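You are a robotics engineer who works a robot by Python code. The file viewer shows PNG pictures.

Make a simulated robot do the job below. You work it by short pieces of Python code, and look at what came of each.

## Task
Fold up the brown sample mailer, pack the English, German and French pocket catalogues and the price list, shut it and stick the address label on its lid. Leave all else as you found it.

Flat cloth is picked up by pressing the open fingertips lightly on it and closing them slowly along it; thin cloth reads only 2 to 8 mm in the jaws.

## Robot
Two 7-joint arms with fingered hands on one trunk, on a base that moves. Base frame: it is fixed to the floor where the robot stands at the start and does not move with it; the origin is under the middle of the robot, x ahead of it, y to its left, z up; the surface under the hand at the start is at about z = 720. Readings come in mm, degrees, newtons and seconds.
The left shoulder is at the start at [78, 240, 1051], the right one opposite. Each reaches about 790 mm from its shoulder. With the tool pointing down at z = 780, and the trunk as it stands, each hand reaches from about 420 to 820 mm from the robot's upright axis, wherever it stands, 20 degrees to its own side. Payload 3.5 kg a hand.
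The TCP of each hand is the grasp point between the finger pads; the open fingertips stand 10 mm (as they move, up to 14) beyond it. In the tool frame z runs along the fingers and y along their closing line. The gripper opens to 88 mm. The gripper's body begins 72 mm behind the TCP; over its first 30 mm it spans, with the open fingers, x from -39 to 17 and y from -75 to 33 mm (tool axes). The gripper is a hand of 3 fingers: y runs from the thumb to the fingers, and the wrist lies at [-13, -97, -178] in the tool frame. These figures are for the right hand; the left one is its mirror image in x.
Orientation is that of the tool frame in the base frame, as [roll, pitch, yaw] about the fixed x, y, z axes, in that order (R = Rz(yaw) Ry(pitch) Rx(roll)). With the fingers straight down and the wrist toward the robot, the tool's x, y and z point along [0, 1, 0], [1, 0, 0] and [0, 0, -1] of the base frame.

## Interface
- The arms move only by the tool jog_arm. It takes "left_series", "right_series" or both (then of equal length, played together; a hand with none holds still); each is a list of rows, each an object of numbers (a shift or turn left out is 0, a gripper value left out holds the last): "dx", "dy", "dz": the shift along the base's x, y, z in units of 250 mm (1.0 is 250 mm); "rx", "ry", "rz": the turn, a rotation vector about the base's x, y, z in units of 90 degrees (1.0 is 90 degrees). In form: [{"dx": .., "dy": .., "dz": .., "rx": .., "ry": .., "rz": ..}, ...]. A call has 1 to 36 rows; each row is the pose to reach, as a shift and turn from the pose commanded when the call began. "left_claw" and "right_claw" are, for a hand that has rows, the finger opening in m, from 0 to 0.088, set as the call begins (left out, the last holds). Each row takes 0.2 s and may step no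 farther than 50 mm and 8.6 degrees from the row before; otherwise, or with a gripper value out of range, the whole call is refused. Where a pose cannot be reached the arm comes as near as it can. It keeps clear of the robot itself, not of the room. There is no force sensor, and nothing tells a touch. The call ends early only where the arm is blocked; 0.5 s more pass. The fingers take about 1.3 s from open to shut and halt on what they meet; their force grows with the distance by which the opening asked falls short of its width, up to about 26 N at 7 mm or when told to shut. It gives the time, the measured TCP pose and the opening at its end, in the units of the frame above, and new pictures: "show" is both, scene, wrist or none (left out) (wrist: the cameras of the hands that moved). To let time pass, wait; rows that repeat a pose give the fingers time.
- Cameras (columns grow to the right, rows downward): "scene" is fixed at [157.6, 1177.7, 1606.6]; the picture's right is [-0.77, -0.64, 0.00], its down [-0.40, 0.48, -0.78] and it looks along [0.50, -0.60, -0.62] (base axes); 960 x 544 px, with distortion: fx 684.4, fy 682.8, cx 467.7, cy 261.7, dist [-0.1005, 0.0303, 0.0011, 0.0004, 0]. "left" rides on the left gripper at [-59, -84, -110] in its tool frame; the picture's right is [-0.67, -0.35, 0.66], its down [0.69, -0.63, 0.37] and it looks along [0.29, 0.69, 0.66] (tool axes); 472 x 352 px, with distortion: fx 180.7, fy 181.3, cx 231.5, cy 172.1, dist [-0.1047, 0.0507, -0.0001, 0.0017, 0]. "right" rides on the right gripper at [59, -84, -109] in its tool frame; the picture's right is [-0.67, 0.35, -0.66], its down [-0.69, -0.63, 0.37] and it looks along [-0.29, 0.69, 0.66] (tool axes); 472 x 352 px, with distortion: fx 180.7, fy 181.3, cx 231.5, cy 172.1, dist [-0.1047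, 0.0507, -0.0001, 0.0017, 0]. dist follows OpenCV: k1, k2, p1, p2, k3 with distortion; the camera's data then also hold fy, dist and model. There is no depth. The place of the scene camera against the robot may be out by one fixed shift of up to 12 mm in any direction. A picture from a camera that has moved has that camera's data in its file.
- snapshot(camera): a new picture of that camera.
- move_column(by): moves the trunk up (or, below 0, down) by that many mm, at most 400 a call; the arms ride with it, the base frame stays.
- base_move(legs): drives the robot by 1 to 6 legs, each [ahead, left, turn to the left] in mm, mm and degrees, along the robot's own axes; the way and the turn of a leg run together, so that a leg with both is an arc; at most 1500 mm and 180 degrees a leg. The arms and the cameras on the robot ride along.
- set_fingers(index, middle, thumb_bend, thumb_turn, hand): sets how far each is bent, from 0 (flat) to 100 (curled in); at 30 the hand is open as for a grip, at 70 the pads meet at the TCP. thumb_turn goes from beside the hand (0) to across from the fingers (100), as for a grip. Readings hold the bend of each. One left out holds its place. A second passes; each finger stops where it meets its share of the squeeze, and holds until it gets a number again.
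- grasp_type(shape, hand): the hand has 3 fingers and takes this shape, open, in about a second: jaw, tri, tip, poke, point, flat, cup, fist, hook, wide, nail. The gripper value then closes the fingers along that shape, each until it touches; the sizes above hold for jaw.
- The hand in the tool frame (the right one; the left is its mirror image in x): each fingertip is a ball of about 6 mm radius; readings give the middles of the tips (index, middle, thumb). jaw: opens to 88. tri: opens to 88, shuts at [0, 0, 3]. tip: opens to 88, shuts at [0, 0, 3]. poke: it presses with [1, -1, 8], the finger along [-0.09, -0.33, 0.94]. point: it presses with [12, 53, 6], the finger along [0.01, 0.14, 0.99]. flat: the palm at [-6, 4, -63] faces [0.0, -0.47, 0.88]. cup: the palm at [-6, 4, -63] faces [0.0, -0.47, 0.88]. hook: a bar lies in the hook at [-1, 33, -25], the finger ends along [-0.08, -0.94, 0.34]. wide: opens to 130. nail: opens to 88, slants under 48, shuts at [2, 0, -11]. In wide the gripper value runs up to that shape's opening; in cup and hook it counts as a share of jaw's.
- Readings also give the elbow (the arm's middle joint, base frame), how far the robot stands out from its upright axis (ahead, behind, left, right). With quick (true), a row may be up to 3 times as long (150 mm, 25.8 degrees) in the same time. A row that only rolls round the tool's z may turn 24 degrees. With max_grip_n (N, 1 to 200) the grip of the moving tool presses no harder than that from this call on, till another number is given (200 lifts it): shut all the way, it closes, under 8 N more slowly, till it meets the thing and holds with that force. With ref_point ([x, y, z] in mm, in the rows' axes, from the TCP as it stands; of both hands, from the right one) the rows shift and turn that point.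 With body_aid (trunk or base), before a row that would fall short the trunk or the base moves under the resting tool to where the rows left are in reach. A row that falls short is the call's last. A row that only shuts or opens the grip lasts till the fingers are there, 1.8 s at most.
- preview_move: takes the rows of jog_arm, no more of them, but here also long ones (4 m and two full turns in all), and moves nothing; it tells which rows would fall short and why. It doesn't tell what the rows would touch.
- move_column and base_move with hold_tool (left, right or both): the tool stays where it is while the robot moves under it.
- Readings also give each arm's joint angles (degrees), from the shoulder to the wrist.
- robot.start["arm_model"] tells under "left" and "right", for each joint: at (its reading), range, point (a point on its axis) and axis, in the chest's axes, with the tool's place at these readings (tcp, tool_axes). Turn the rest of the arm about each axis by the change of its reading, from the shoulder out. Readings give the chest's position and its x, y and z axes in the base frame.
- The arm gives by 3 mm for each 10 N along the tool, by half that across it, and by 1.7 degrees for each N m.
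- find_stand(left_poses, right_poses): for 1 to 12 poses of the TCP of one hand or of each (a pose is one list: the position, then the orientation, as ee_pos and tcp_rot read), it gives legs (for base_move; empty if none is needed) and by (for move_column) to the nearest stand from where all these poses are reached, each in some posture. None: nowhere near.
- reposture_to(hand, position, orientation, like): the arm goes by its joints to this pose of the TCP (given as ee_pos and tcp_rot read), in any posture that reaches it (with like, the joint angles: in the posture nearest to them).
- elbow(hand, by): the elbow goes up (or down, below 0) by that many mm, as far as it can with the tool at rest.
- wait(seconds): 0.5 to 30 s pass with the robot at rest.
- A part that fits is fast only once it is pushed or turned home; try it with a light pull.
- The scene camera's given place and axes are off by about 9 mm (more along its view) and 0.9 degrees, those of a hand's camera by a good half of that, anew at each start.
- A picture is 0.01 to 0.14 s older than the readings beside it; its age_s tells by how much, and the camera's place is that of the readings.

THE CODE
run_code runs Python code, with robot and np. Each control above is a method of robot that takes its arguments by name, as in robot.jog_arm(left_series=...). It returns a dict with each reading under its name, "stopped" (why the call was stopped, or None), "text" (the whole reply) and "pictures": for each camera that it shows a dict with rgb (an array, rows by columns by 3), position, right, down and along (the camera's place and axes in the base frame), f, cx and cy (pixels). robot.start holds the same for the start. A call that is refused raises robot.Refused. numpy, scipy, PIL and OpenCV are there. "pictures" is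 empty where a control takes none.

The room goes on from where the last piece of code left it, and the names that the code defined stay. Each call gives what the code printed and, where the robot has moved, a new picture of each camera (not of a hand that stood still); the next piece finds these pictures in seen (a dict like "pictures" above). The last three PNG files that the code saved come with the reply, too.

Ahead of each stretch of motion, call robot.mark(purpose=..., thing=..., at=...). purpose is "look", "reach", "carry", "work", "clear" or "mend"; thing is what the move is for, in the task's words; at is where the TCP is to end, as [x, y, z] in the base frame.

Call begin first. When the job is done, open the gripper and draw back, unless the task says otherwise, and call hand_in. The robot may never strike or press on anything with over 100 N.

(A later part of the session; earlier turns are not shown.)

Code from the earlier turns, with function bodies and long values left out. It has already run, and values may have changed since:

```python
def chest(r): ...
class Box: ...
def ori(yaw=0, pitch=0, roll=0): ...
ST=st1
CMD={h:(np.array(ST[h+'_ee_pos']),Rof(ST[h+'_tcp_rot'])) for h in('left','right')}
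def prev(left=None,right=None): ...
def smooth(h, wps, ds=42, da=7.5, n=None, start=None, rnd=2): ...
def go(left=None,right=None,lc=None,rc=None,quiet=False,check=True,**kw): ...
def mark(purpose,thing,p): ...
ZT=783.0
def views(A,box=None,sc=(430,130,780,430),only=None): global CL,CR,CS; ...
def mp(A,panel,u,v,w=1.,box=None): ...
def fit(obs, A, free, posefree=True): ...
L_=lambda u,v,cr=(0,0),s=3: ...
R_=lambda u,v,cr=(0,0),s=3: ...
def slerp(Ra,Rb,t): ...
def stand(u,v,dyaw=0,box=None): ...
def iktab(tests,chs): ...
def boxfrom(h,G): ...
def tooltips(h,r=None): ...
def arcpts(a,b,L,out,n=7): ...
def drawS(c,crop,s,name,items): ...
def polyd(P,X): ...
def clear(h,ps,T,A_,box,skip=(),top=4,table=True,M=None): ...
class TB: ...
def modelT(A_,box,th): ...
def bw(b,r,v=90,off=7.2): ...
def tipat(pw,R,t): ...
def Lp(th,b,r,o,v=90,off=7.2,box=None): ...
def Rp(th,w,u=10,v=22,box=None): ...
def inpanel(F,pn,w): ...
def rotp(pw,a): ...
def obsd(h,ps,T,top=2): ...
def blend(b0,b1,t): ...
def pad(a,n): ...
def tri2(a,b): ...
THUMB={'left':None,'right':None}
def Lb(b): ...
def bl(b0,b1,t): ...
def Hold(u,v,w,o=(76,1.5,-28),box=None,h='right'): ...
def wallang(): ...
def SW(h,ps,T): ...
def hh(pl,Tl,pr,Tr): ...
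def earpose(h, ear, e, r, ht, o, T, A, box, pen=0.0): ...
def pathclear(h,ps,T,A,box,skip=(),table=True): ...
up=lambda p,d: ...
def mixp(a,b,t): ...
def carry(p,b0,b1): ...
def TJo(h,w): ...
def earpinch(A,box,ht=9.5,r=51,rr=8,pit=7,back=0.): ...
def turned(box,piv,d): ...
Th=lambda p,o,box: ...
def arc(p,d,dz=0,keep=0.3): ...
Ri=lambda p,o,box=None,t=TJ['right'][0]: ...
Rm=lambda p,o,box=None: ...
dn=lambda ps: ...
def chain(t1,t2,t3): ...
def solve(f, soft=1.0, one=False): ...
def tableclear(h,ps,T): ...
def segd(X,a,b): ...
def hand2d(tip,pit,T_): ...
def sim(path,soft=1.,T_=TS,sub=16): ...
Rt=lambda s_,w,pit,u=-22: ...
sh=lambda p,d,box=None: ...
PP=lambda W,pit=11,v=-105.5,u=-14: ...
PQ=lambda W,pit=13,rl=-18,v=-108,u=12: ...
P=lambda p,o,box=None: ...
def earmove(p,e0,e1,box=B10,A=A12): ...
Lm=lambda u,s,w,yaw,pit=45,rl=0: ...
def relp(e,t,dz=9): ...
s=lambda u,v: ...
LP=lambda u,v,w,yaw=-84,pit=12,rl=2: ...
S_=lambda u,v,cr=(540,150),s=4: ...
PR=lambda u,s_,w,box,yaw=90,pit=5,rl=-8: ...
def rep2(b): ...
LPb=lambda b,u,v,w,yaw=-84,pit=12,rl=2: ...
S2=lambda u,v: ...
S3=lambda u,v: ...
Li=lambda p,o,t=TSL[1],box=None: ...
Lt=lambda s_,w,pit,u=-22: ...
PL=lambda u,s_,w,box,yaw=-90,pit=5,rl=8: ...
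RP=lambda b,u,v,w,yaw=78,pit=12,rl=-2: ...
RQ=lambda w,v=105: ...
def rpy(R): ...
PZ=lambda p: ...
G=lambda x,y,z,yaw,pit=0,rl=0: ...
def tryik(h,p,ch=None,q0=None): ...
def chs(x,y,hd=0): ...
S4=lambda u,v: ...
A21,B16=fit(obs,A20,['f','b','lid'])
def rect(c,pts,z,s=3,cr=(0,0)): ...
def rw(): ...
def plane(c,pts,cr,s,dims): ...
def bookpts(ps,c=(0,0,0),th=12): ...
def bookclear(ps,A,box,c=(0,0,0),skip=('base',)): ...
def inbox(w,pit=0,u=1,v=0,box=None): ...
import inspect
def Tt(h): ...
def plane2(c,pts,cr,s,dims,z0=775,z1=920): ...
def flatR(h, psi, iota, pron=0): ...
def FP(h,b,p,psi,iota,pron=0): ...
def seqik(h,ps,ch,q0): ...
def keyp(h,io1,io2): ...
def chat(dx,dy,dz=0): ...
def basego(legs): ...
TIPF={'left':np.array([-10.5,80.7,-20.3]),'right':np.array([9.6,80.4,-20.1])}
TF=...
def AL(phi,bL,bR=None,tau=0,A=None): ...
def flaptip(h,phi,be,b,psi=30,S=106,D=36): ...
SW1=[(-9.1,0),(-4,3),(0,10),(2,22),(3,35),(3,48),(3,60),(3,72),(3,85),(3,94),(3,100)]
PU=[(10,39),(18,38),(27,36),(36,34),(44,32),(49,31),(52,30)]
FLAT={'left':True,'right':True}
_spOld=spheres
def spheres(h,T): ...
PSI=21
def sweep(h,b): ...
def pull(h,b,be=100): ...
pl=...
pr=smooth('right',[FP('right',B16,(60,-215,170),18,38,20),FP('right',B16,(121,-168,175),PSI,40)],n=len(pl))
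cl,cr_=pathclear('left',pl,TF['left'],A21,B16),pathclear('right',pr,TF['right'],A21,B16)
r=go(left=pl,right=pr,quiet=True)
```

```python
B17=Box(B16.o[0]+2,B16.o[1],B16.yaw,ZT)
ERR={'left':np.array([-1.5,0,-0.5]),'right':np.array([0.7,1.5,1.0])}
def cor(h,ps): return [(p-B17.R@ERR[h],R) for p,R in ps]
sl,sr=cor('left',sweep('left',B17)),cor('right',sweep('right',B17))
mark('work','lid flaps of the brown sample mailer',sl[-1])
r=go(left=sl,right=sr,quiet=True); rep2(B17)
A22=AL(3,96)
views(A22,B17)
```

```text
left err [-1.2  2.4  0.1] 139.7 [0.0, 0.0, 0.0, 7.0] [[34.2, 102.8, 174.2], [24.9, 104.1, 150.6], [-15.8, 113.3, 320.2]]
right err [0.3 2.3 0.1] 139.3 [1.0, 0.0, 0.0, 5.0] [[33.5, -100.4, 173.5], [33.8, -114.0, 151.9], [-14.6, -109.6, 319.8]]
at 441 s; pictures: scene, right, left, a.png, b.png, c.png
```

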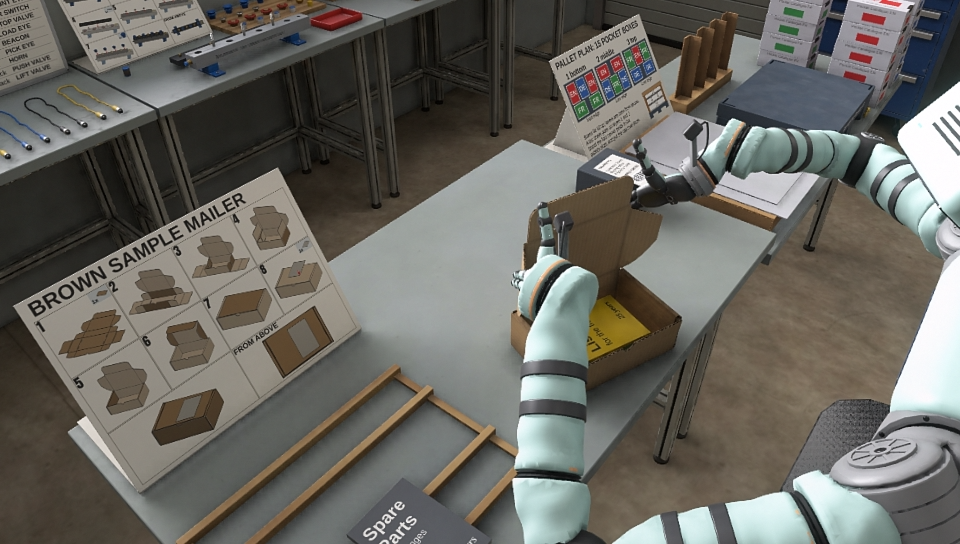

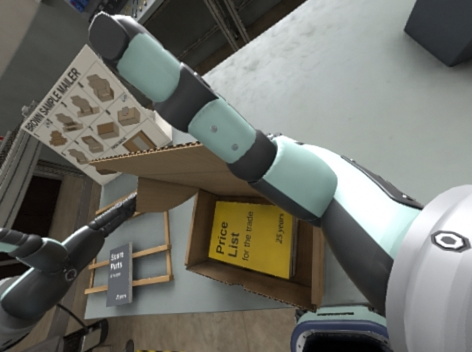

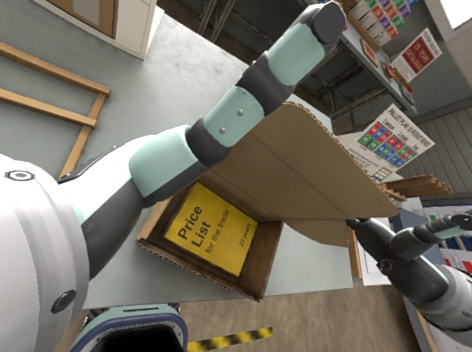

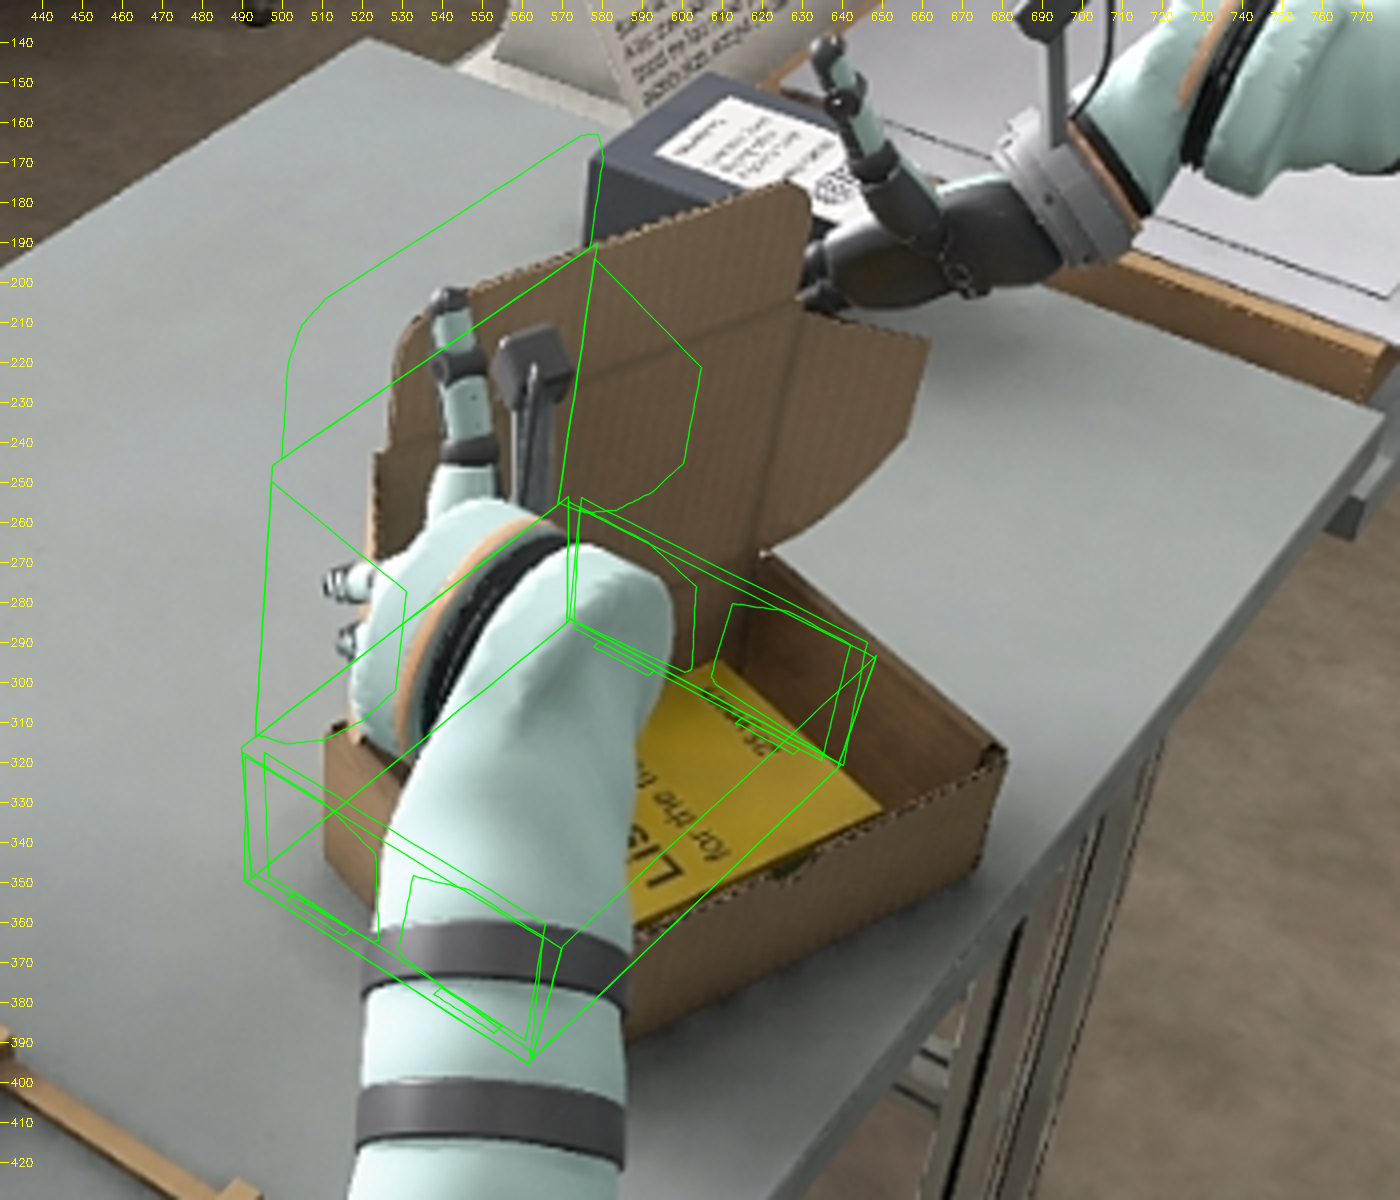

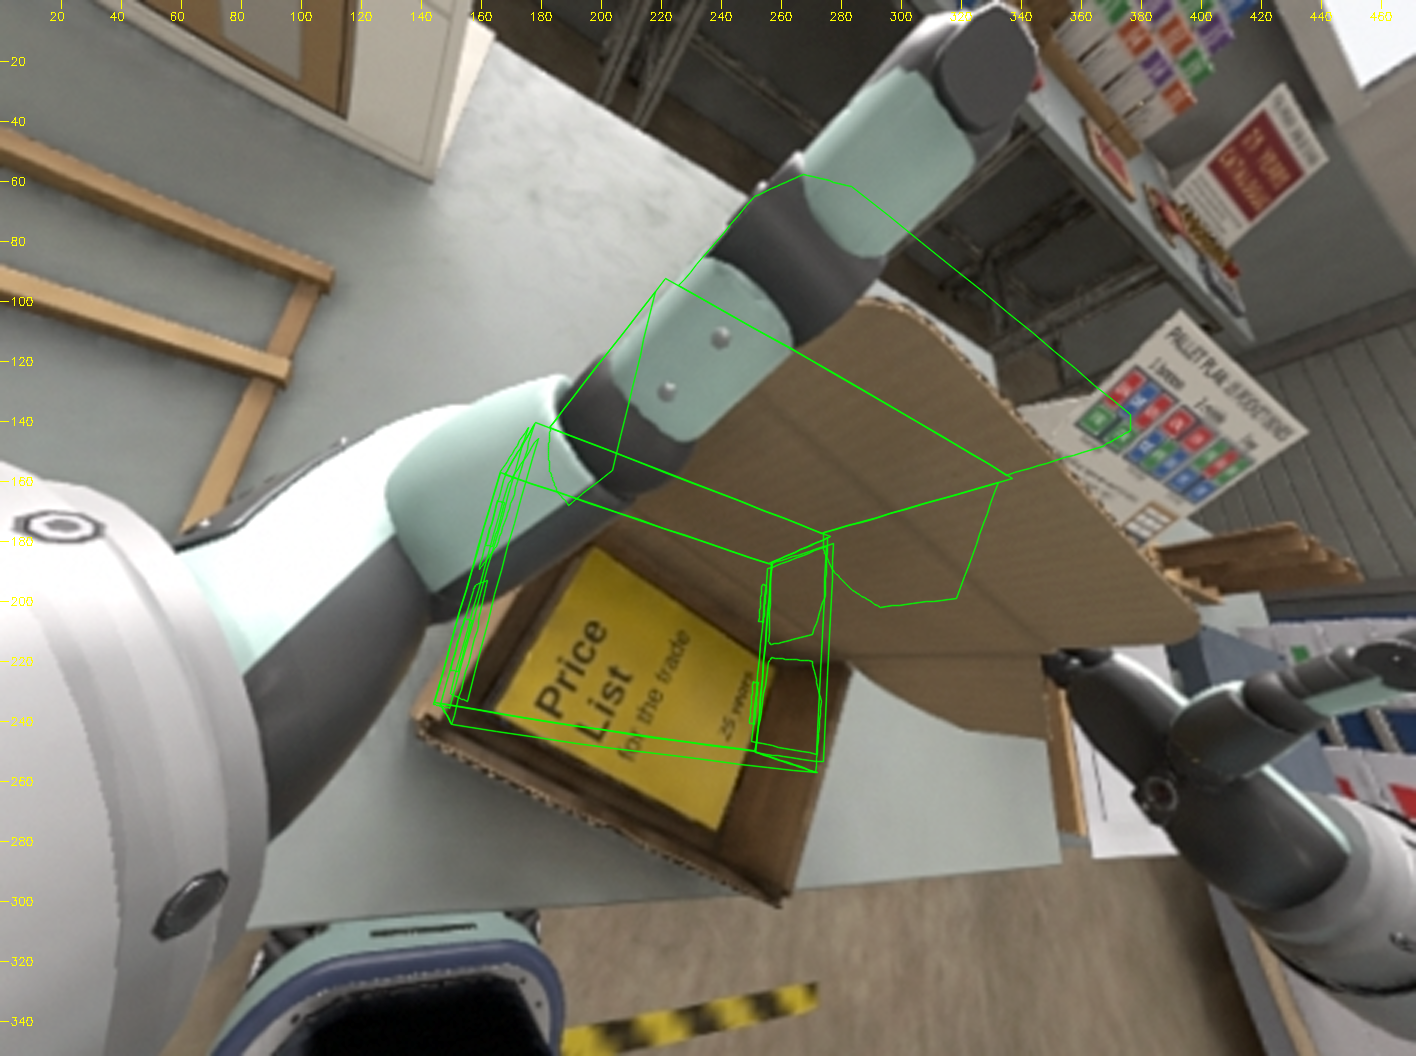

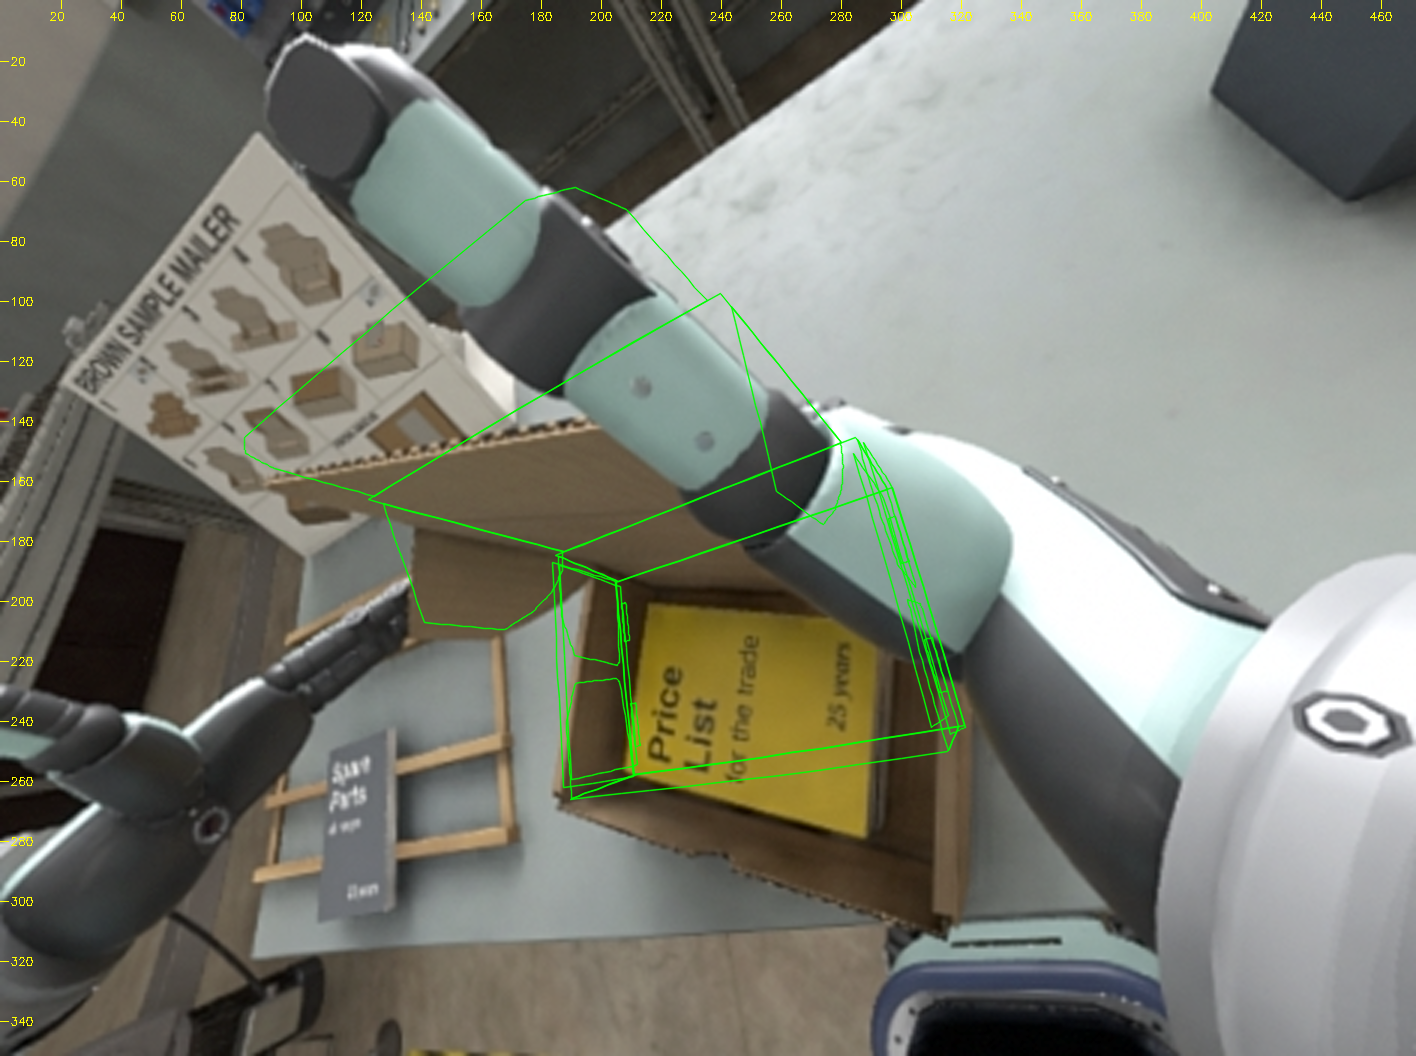

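```python
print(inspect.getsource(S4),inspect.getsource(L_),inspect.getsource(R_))
obs=[(*S_(325,862,(430,130),4),'base',(71,110)),(*S_(978,868,(430,130),4),'base',(-71,-110)),
(*S_(1006,762,(430,130),4),'f',(-139.5,-107)),(*S_(757,553,(430,130),4),'lfR',(142,-99)),(*S_(930,341,(430,130),4),'lfR',(251,-159)),(*S_(907,437,(430,130),4),'lfR',(202,-159)),
(*S_(803,303,(430,130),4),'lid',(278.5,-99)),(*S_(373,452,(430,130),4),'lid',(278.5,99)),
(*L_(781,906),'f',(-139.5,-107)),(*L_(417,727),'f',(-139.5,107)),(*L_(1046,740),'lfR',(251,-159)),(*L_(965,730),'lfR',(202,-159)),(*L_(1043,651),'lfR',(271,-99)),
(*R_(560,805),'f',(-139.5,107)),(*R_(945,930),'f',(-139.5,-107)),(*R_(408,637),'lfL',(251,159)),(*R_(487,639),'lfL',(202,159)),(*R_(414,528),'lfL',(271,99))]
B=Box(500,400,-25,ZT)
A22,B18=fit(obs,AL(10,55,40),['f','b','lid','lfL','lfR'])
rep2(B18)
views(A22,B18)
```

```text
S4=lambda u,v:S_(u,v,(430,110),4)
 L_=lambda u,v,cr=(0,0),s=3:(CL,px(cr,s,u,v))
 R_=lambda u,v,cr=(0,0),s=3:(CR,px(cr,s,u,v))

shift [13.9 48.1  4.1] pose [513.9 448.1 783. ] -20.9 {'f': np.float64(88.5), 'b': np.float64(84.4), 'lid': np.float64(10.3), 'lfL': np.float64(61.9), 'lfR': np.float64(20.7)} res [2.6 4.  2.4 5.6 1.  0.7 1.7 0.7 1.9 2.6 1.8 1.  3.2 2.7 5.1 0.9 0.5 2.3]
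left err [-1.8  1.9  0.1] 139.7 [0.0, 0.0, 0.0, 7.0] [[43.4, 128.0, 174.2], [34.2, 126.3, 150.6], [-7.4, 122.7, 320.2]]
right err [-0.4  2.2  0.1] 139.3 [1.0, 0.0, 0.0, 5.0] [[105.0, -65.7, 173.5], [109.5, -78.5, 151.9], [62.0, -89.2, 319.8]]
at 442 s; pictures: a.png, b.png, c.png
```

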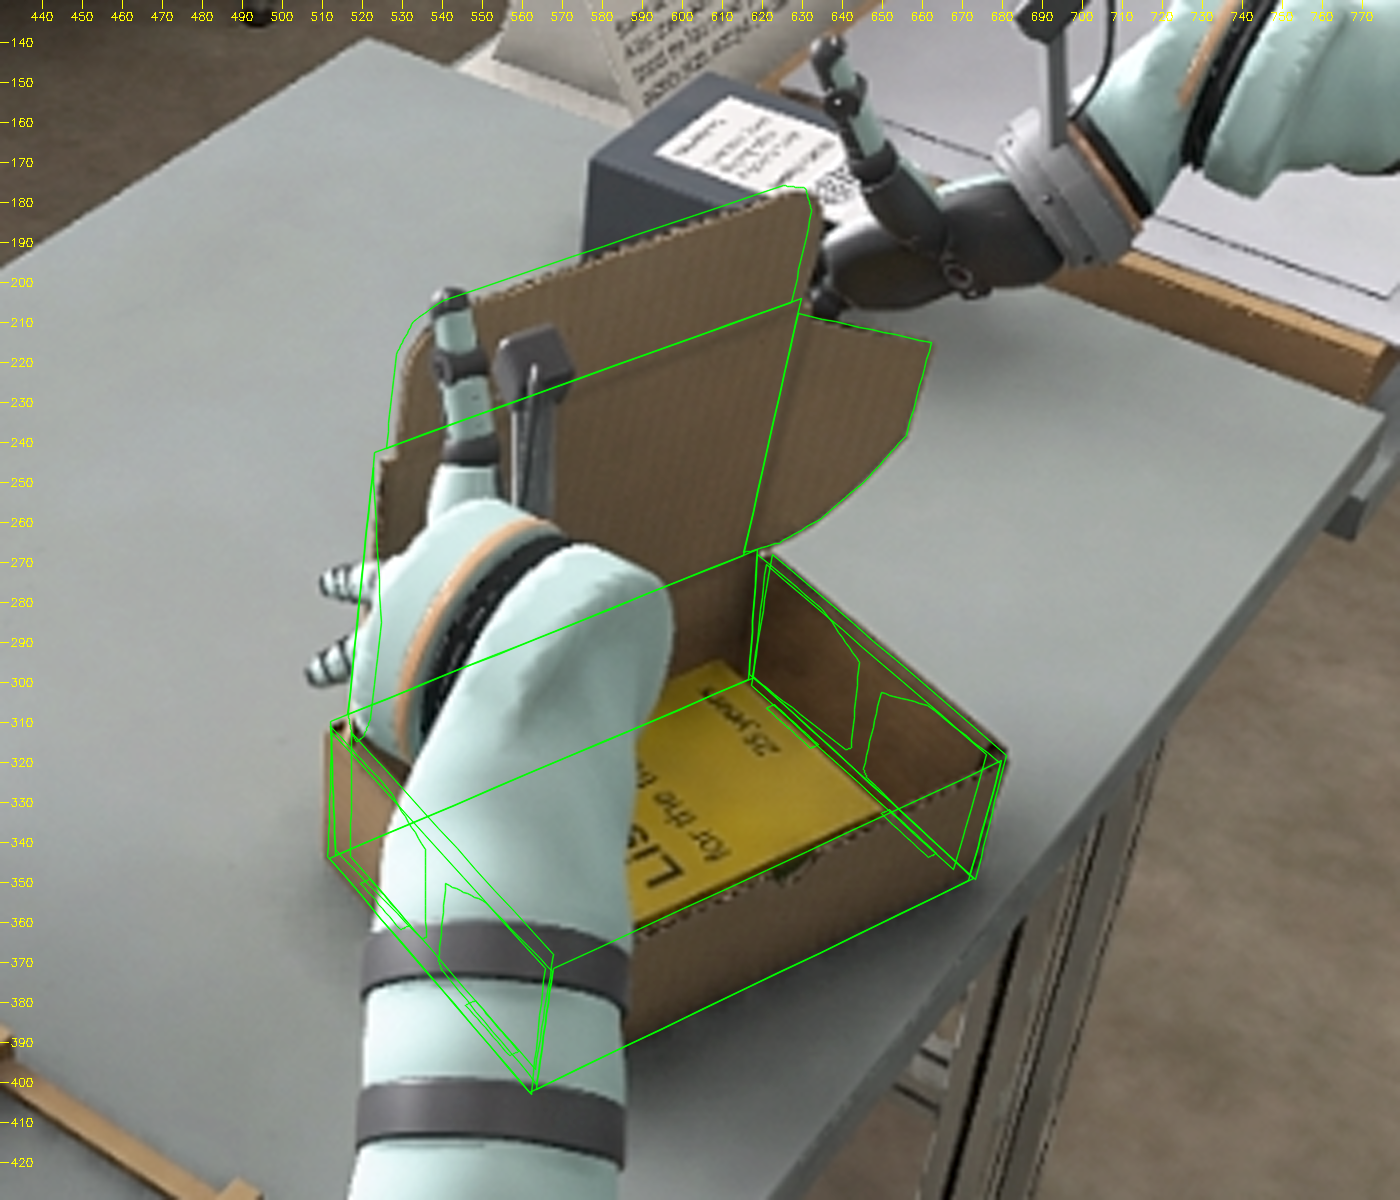

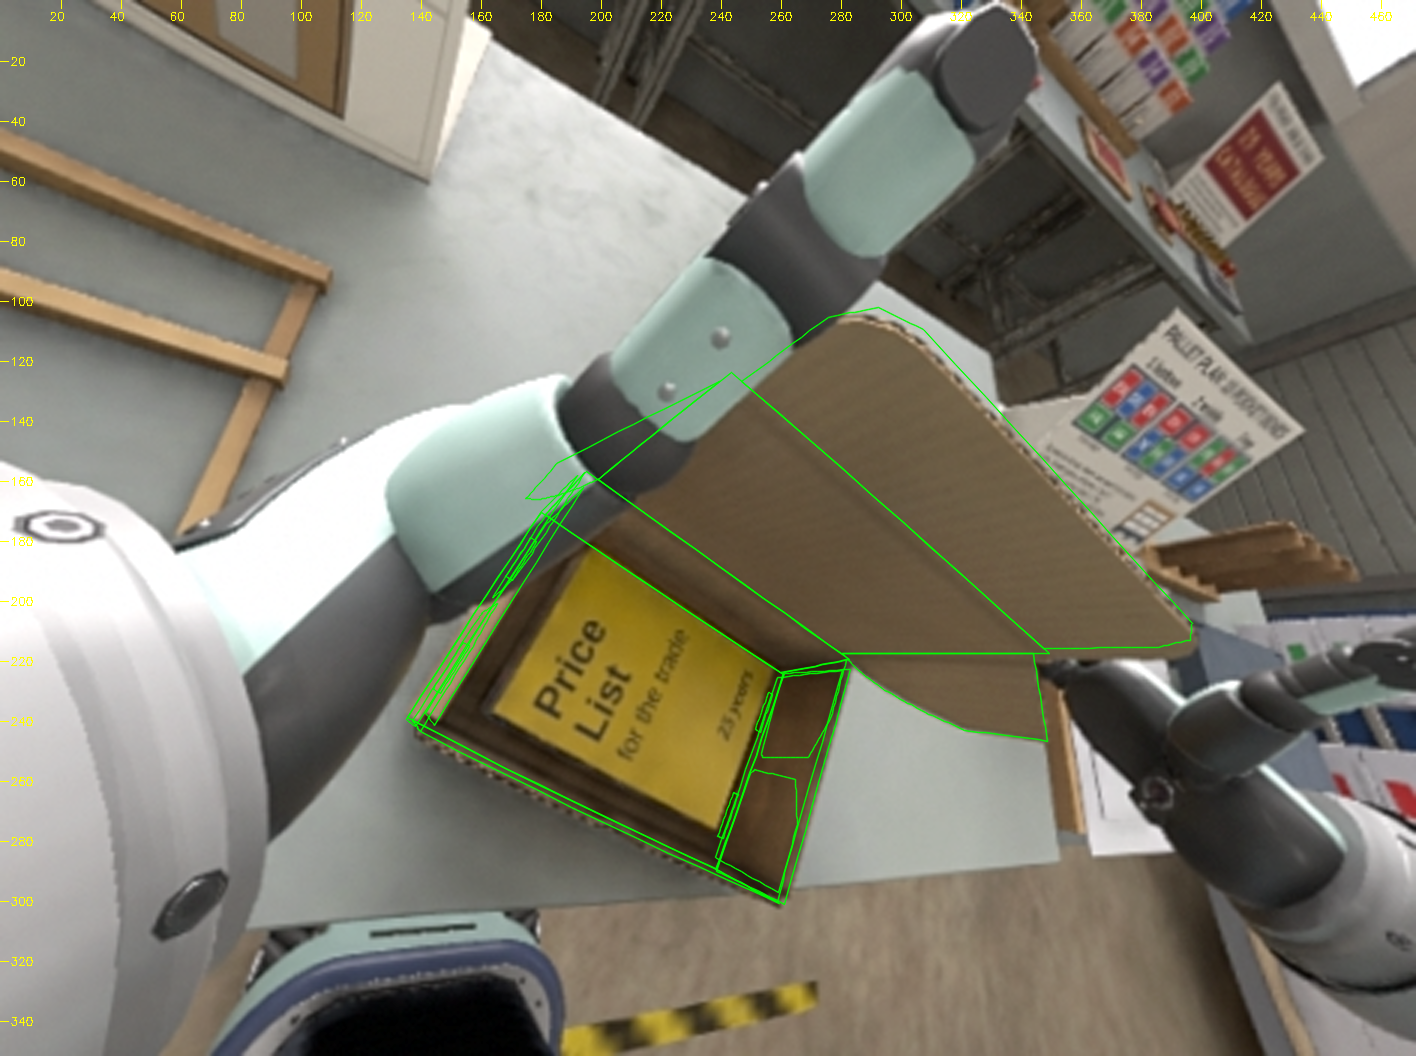

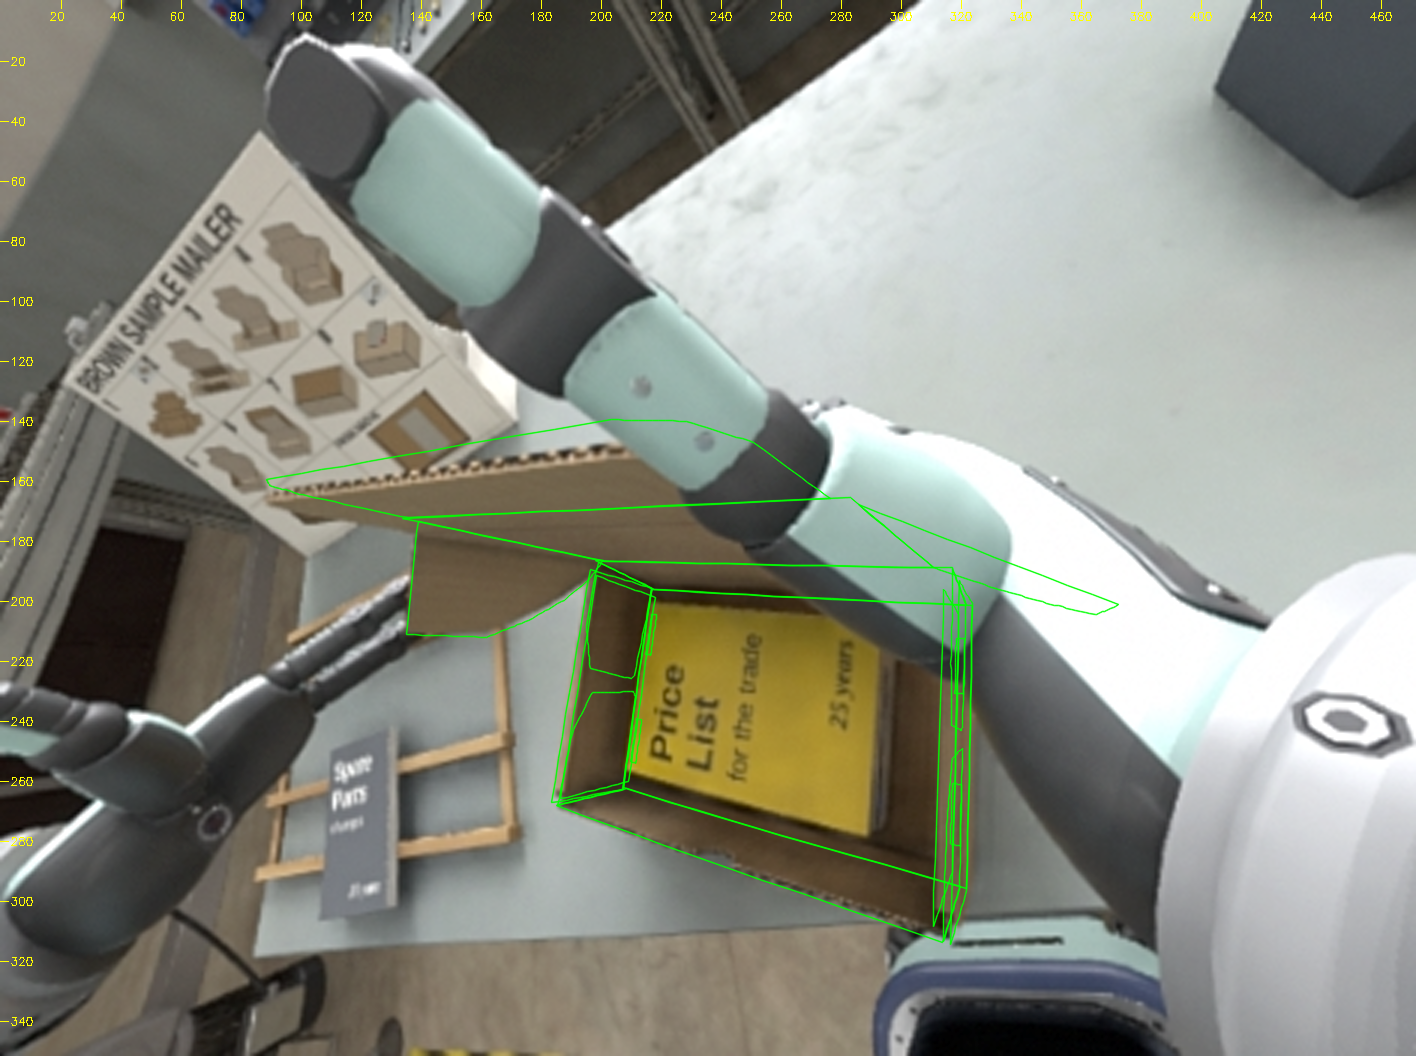

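```python
A0=AL(-9,0)
pl=smooth('left',[FP('left',B18,(72,158,174),8,40),FP('left',B18,(66,182,165),12,42),FP('left',B18,(15,145,58),23,50)],ds=30)
pr=smooth('right',[FP('right',B18,(120,-115,174),30,40),FP('right',B18,(122,-165,174),23,42),FP('right',B18,(105,-186,168),23,44),FP('right',B18,(15,-145,58),23,50)],ds=36)
pl=smooth('left',[FP('left',B18,(72,158,174),8,40),FP('left',B18,(66,182,165),12,42),FP('left',B18,(15,145,58),23,50)],n=len(pr))
for a,b_ in zip(pl,pr):
    print(B18.L(a[0]+a[1]@TIPF['left']).round(),clear('left',a,TF['left'],A0,B18,top=1),B18.L(b_[0]+b_[1]@TIPF['right']).round(),clear('right',b_,TF['right'],A0,B18,top=1))
print(prev(left=pl,right=pr))
# reach test for the thumb-and-finger fold
def JP(h,b,p,yaw,pit,rl):
    s=1 if h=='left' else -1
    return (b.W((p[0],s*p[1],p[2])),b.R@ori(s*yaw,pit,s*rl))
for bx in (Box(515,450,0,ZT),Box(535,450,0,ZT),Box(555,450,0,ZT)):
    for h in('left','right'):
        print(bx.o[0],h,seqik(h,[JP(h,bx,(92,112,175),-116,25,15),JP(h,bx,(60,85,175),-62,25,15),JP(h,bx,(-15,97,105),-70,25,50)],chest(ST),ST[h+'_joint angles']))
print(ori(-90,0,20)[:,2])
```

```text
[ 55. 137. 174.] [(30.5, 'lfL', 'idx11')] [113. -90. 174.] [(-7.6, 'lfR', 'idx6')]
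[ 68. 157. 173.] [(17.5, 'lfL', 'idx11')] [ 121. -132.  174.] [(-5.8, 'lfR', 'mid5')]
[ 66. 175. 163.] [(22.7, 'lfL', 'idx11')] [ 116. -171.  172.] [(15.8, 'lfR', 'idx9')]
[ 54. 172. 140.] [(28.3, 'lfL', 'idx11')] [  92. -178.  151.] [(12.5, 'lfR', 'idx11')]
[ 43. 165. 116.] [(36.0, 'lfL', 'idx11')] [  69. -170.  124.] [(13.8, 'lfR', 'idx11')]
[ 32. 157.  93.] [(45.1, 'oL', 'mid11')] [  48. -160.   98.] [(31.5, 'lfR', 'idx11')]
[ 21. 149.  70.] [(32.0, 'oL', 'idx11')] [  26. -150.   71.] [(32.9, 'oR', 'idx11')]
[ 15. 145.  58.] [(28.0, 'oL', 'idx11')] [  15. -145.   58.] [(28.0, 'oR', 'idx11')]
every row is in reach
left fingertips at the last pose, as now bent (base frame): [[580.0, 579.0, 840.0], [578.0, 600.0, 815.0], [556.0, 590.0, 993.0]]
right fingertips at the last pose, as now bent (base frame): [[475.0, 308.0, 843.0], [466.0, 309.0, 823.0], [452.0, 315.0, 995.0]]
515.0 left [([94, 24, 8, 23, 137, -148, -43], np.float64(0.3)), ([68, 53, -32, 103, 93, -59, -2], np.float64(0.0)), ([46, 60, -34, 128, 50, -41, -13], np.float64(0.1))]
515.0 right [([95, 23, 11, 21, 134, -150, -43], np.float64(0.3)), ([68, 53, -32, 103, 93, -59, -2], np.float64(0.0)), ([46, 60, -34, 128, 50, -41, -13], np.float64(0.1))]
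535.0 left [([103, 23, 58, 6, 74, -140, -61], np.float64(19.3)), ([106, 22, 41, 4, 64, -104, -48], np.float64(114.5)), ([90, 23, 53, 4, 80, -118, -96], np.float64(190.0))]
535.0 right [([102, 22, 60, 9, 74, -143, -59], np.float64(17.1)), ([106, 21, 38, 4, 66, -104, -48], np.float64(114.1)), ([90, 23, 52, 4, 81, -118, -96], np.float64(189.6))]
555.0 left [([102, 25, 52, 4, 73, -133, -67], np.float64(39.6)), ([106, 21, 40, 4, 62, -100, -51], np.float64(101.0)), ([91, 22, 52, 4, 78, -113, -98], np.float64(178.2))]
555.0 right [([102, 25, 49, 4, 77, -133, -67], np.float64(39.2)), ([106, 21, 38, 4, 64, -100, -51], np.float64(100.7)), ([91, 22, 50, 4, 80, -113, -98], np.float64(177.9))]
[ 0.34202014  0.         -0.93969262]
at 442 s; pictures: scene
```

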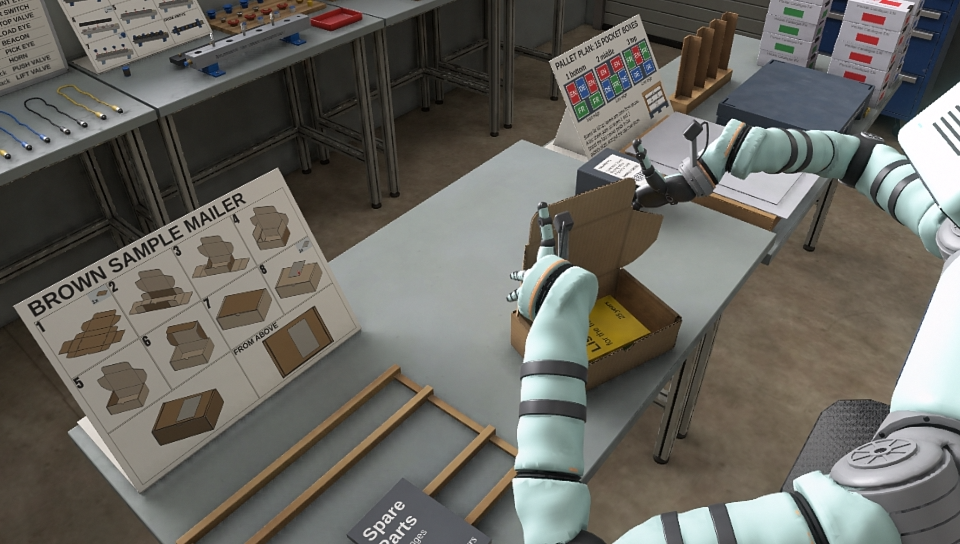

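```python
mark('mend','brown sample mailer',pl[-1])
r=go(left=pl,right=pr,quiet=True); rep2(B18); print(Tt('left').round(1),Tt('right').round(1))
views(A0,B18)
```

```text
left err [-0.8  1.1 -1.3] 139.1 [0.0, 0.0, 0.0, 7.0] [[14.6, 146.9, 55.3], [6.1, 149.4, 36.6], [-11.3, 149.0, 208.4]]
right err [-1.5  2.2  0.3] 139.3 [1.0, 0.0, 0.0, 5.0] [[13.2, -143.7, 58.6], [5.4, -147.3, 39.6], [-10.6, -144.9, 211.0]]
[[ -9.7  82.  -21. ]
 [  9.1  89.2 -16. ]
 [-88.8 -39.8 -76.1]] [[  9.6  80.4 -20.1]
 [ -9.2  88.5 -16. ]
 [ 90.  -38.9 -75.8]]
at 444 s; pictures: scene, right, left, a.png, b.png, c.png
```

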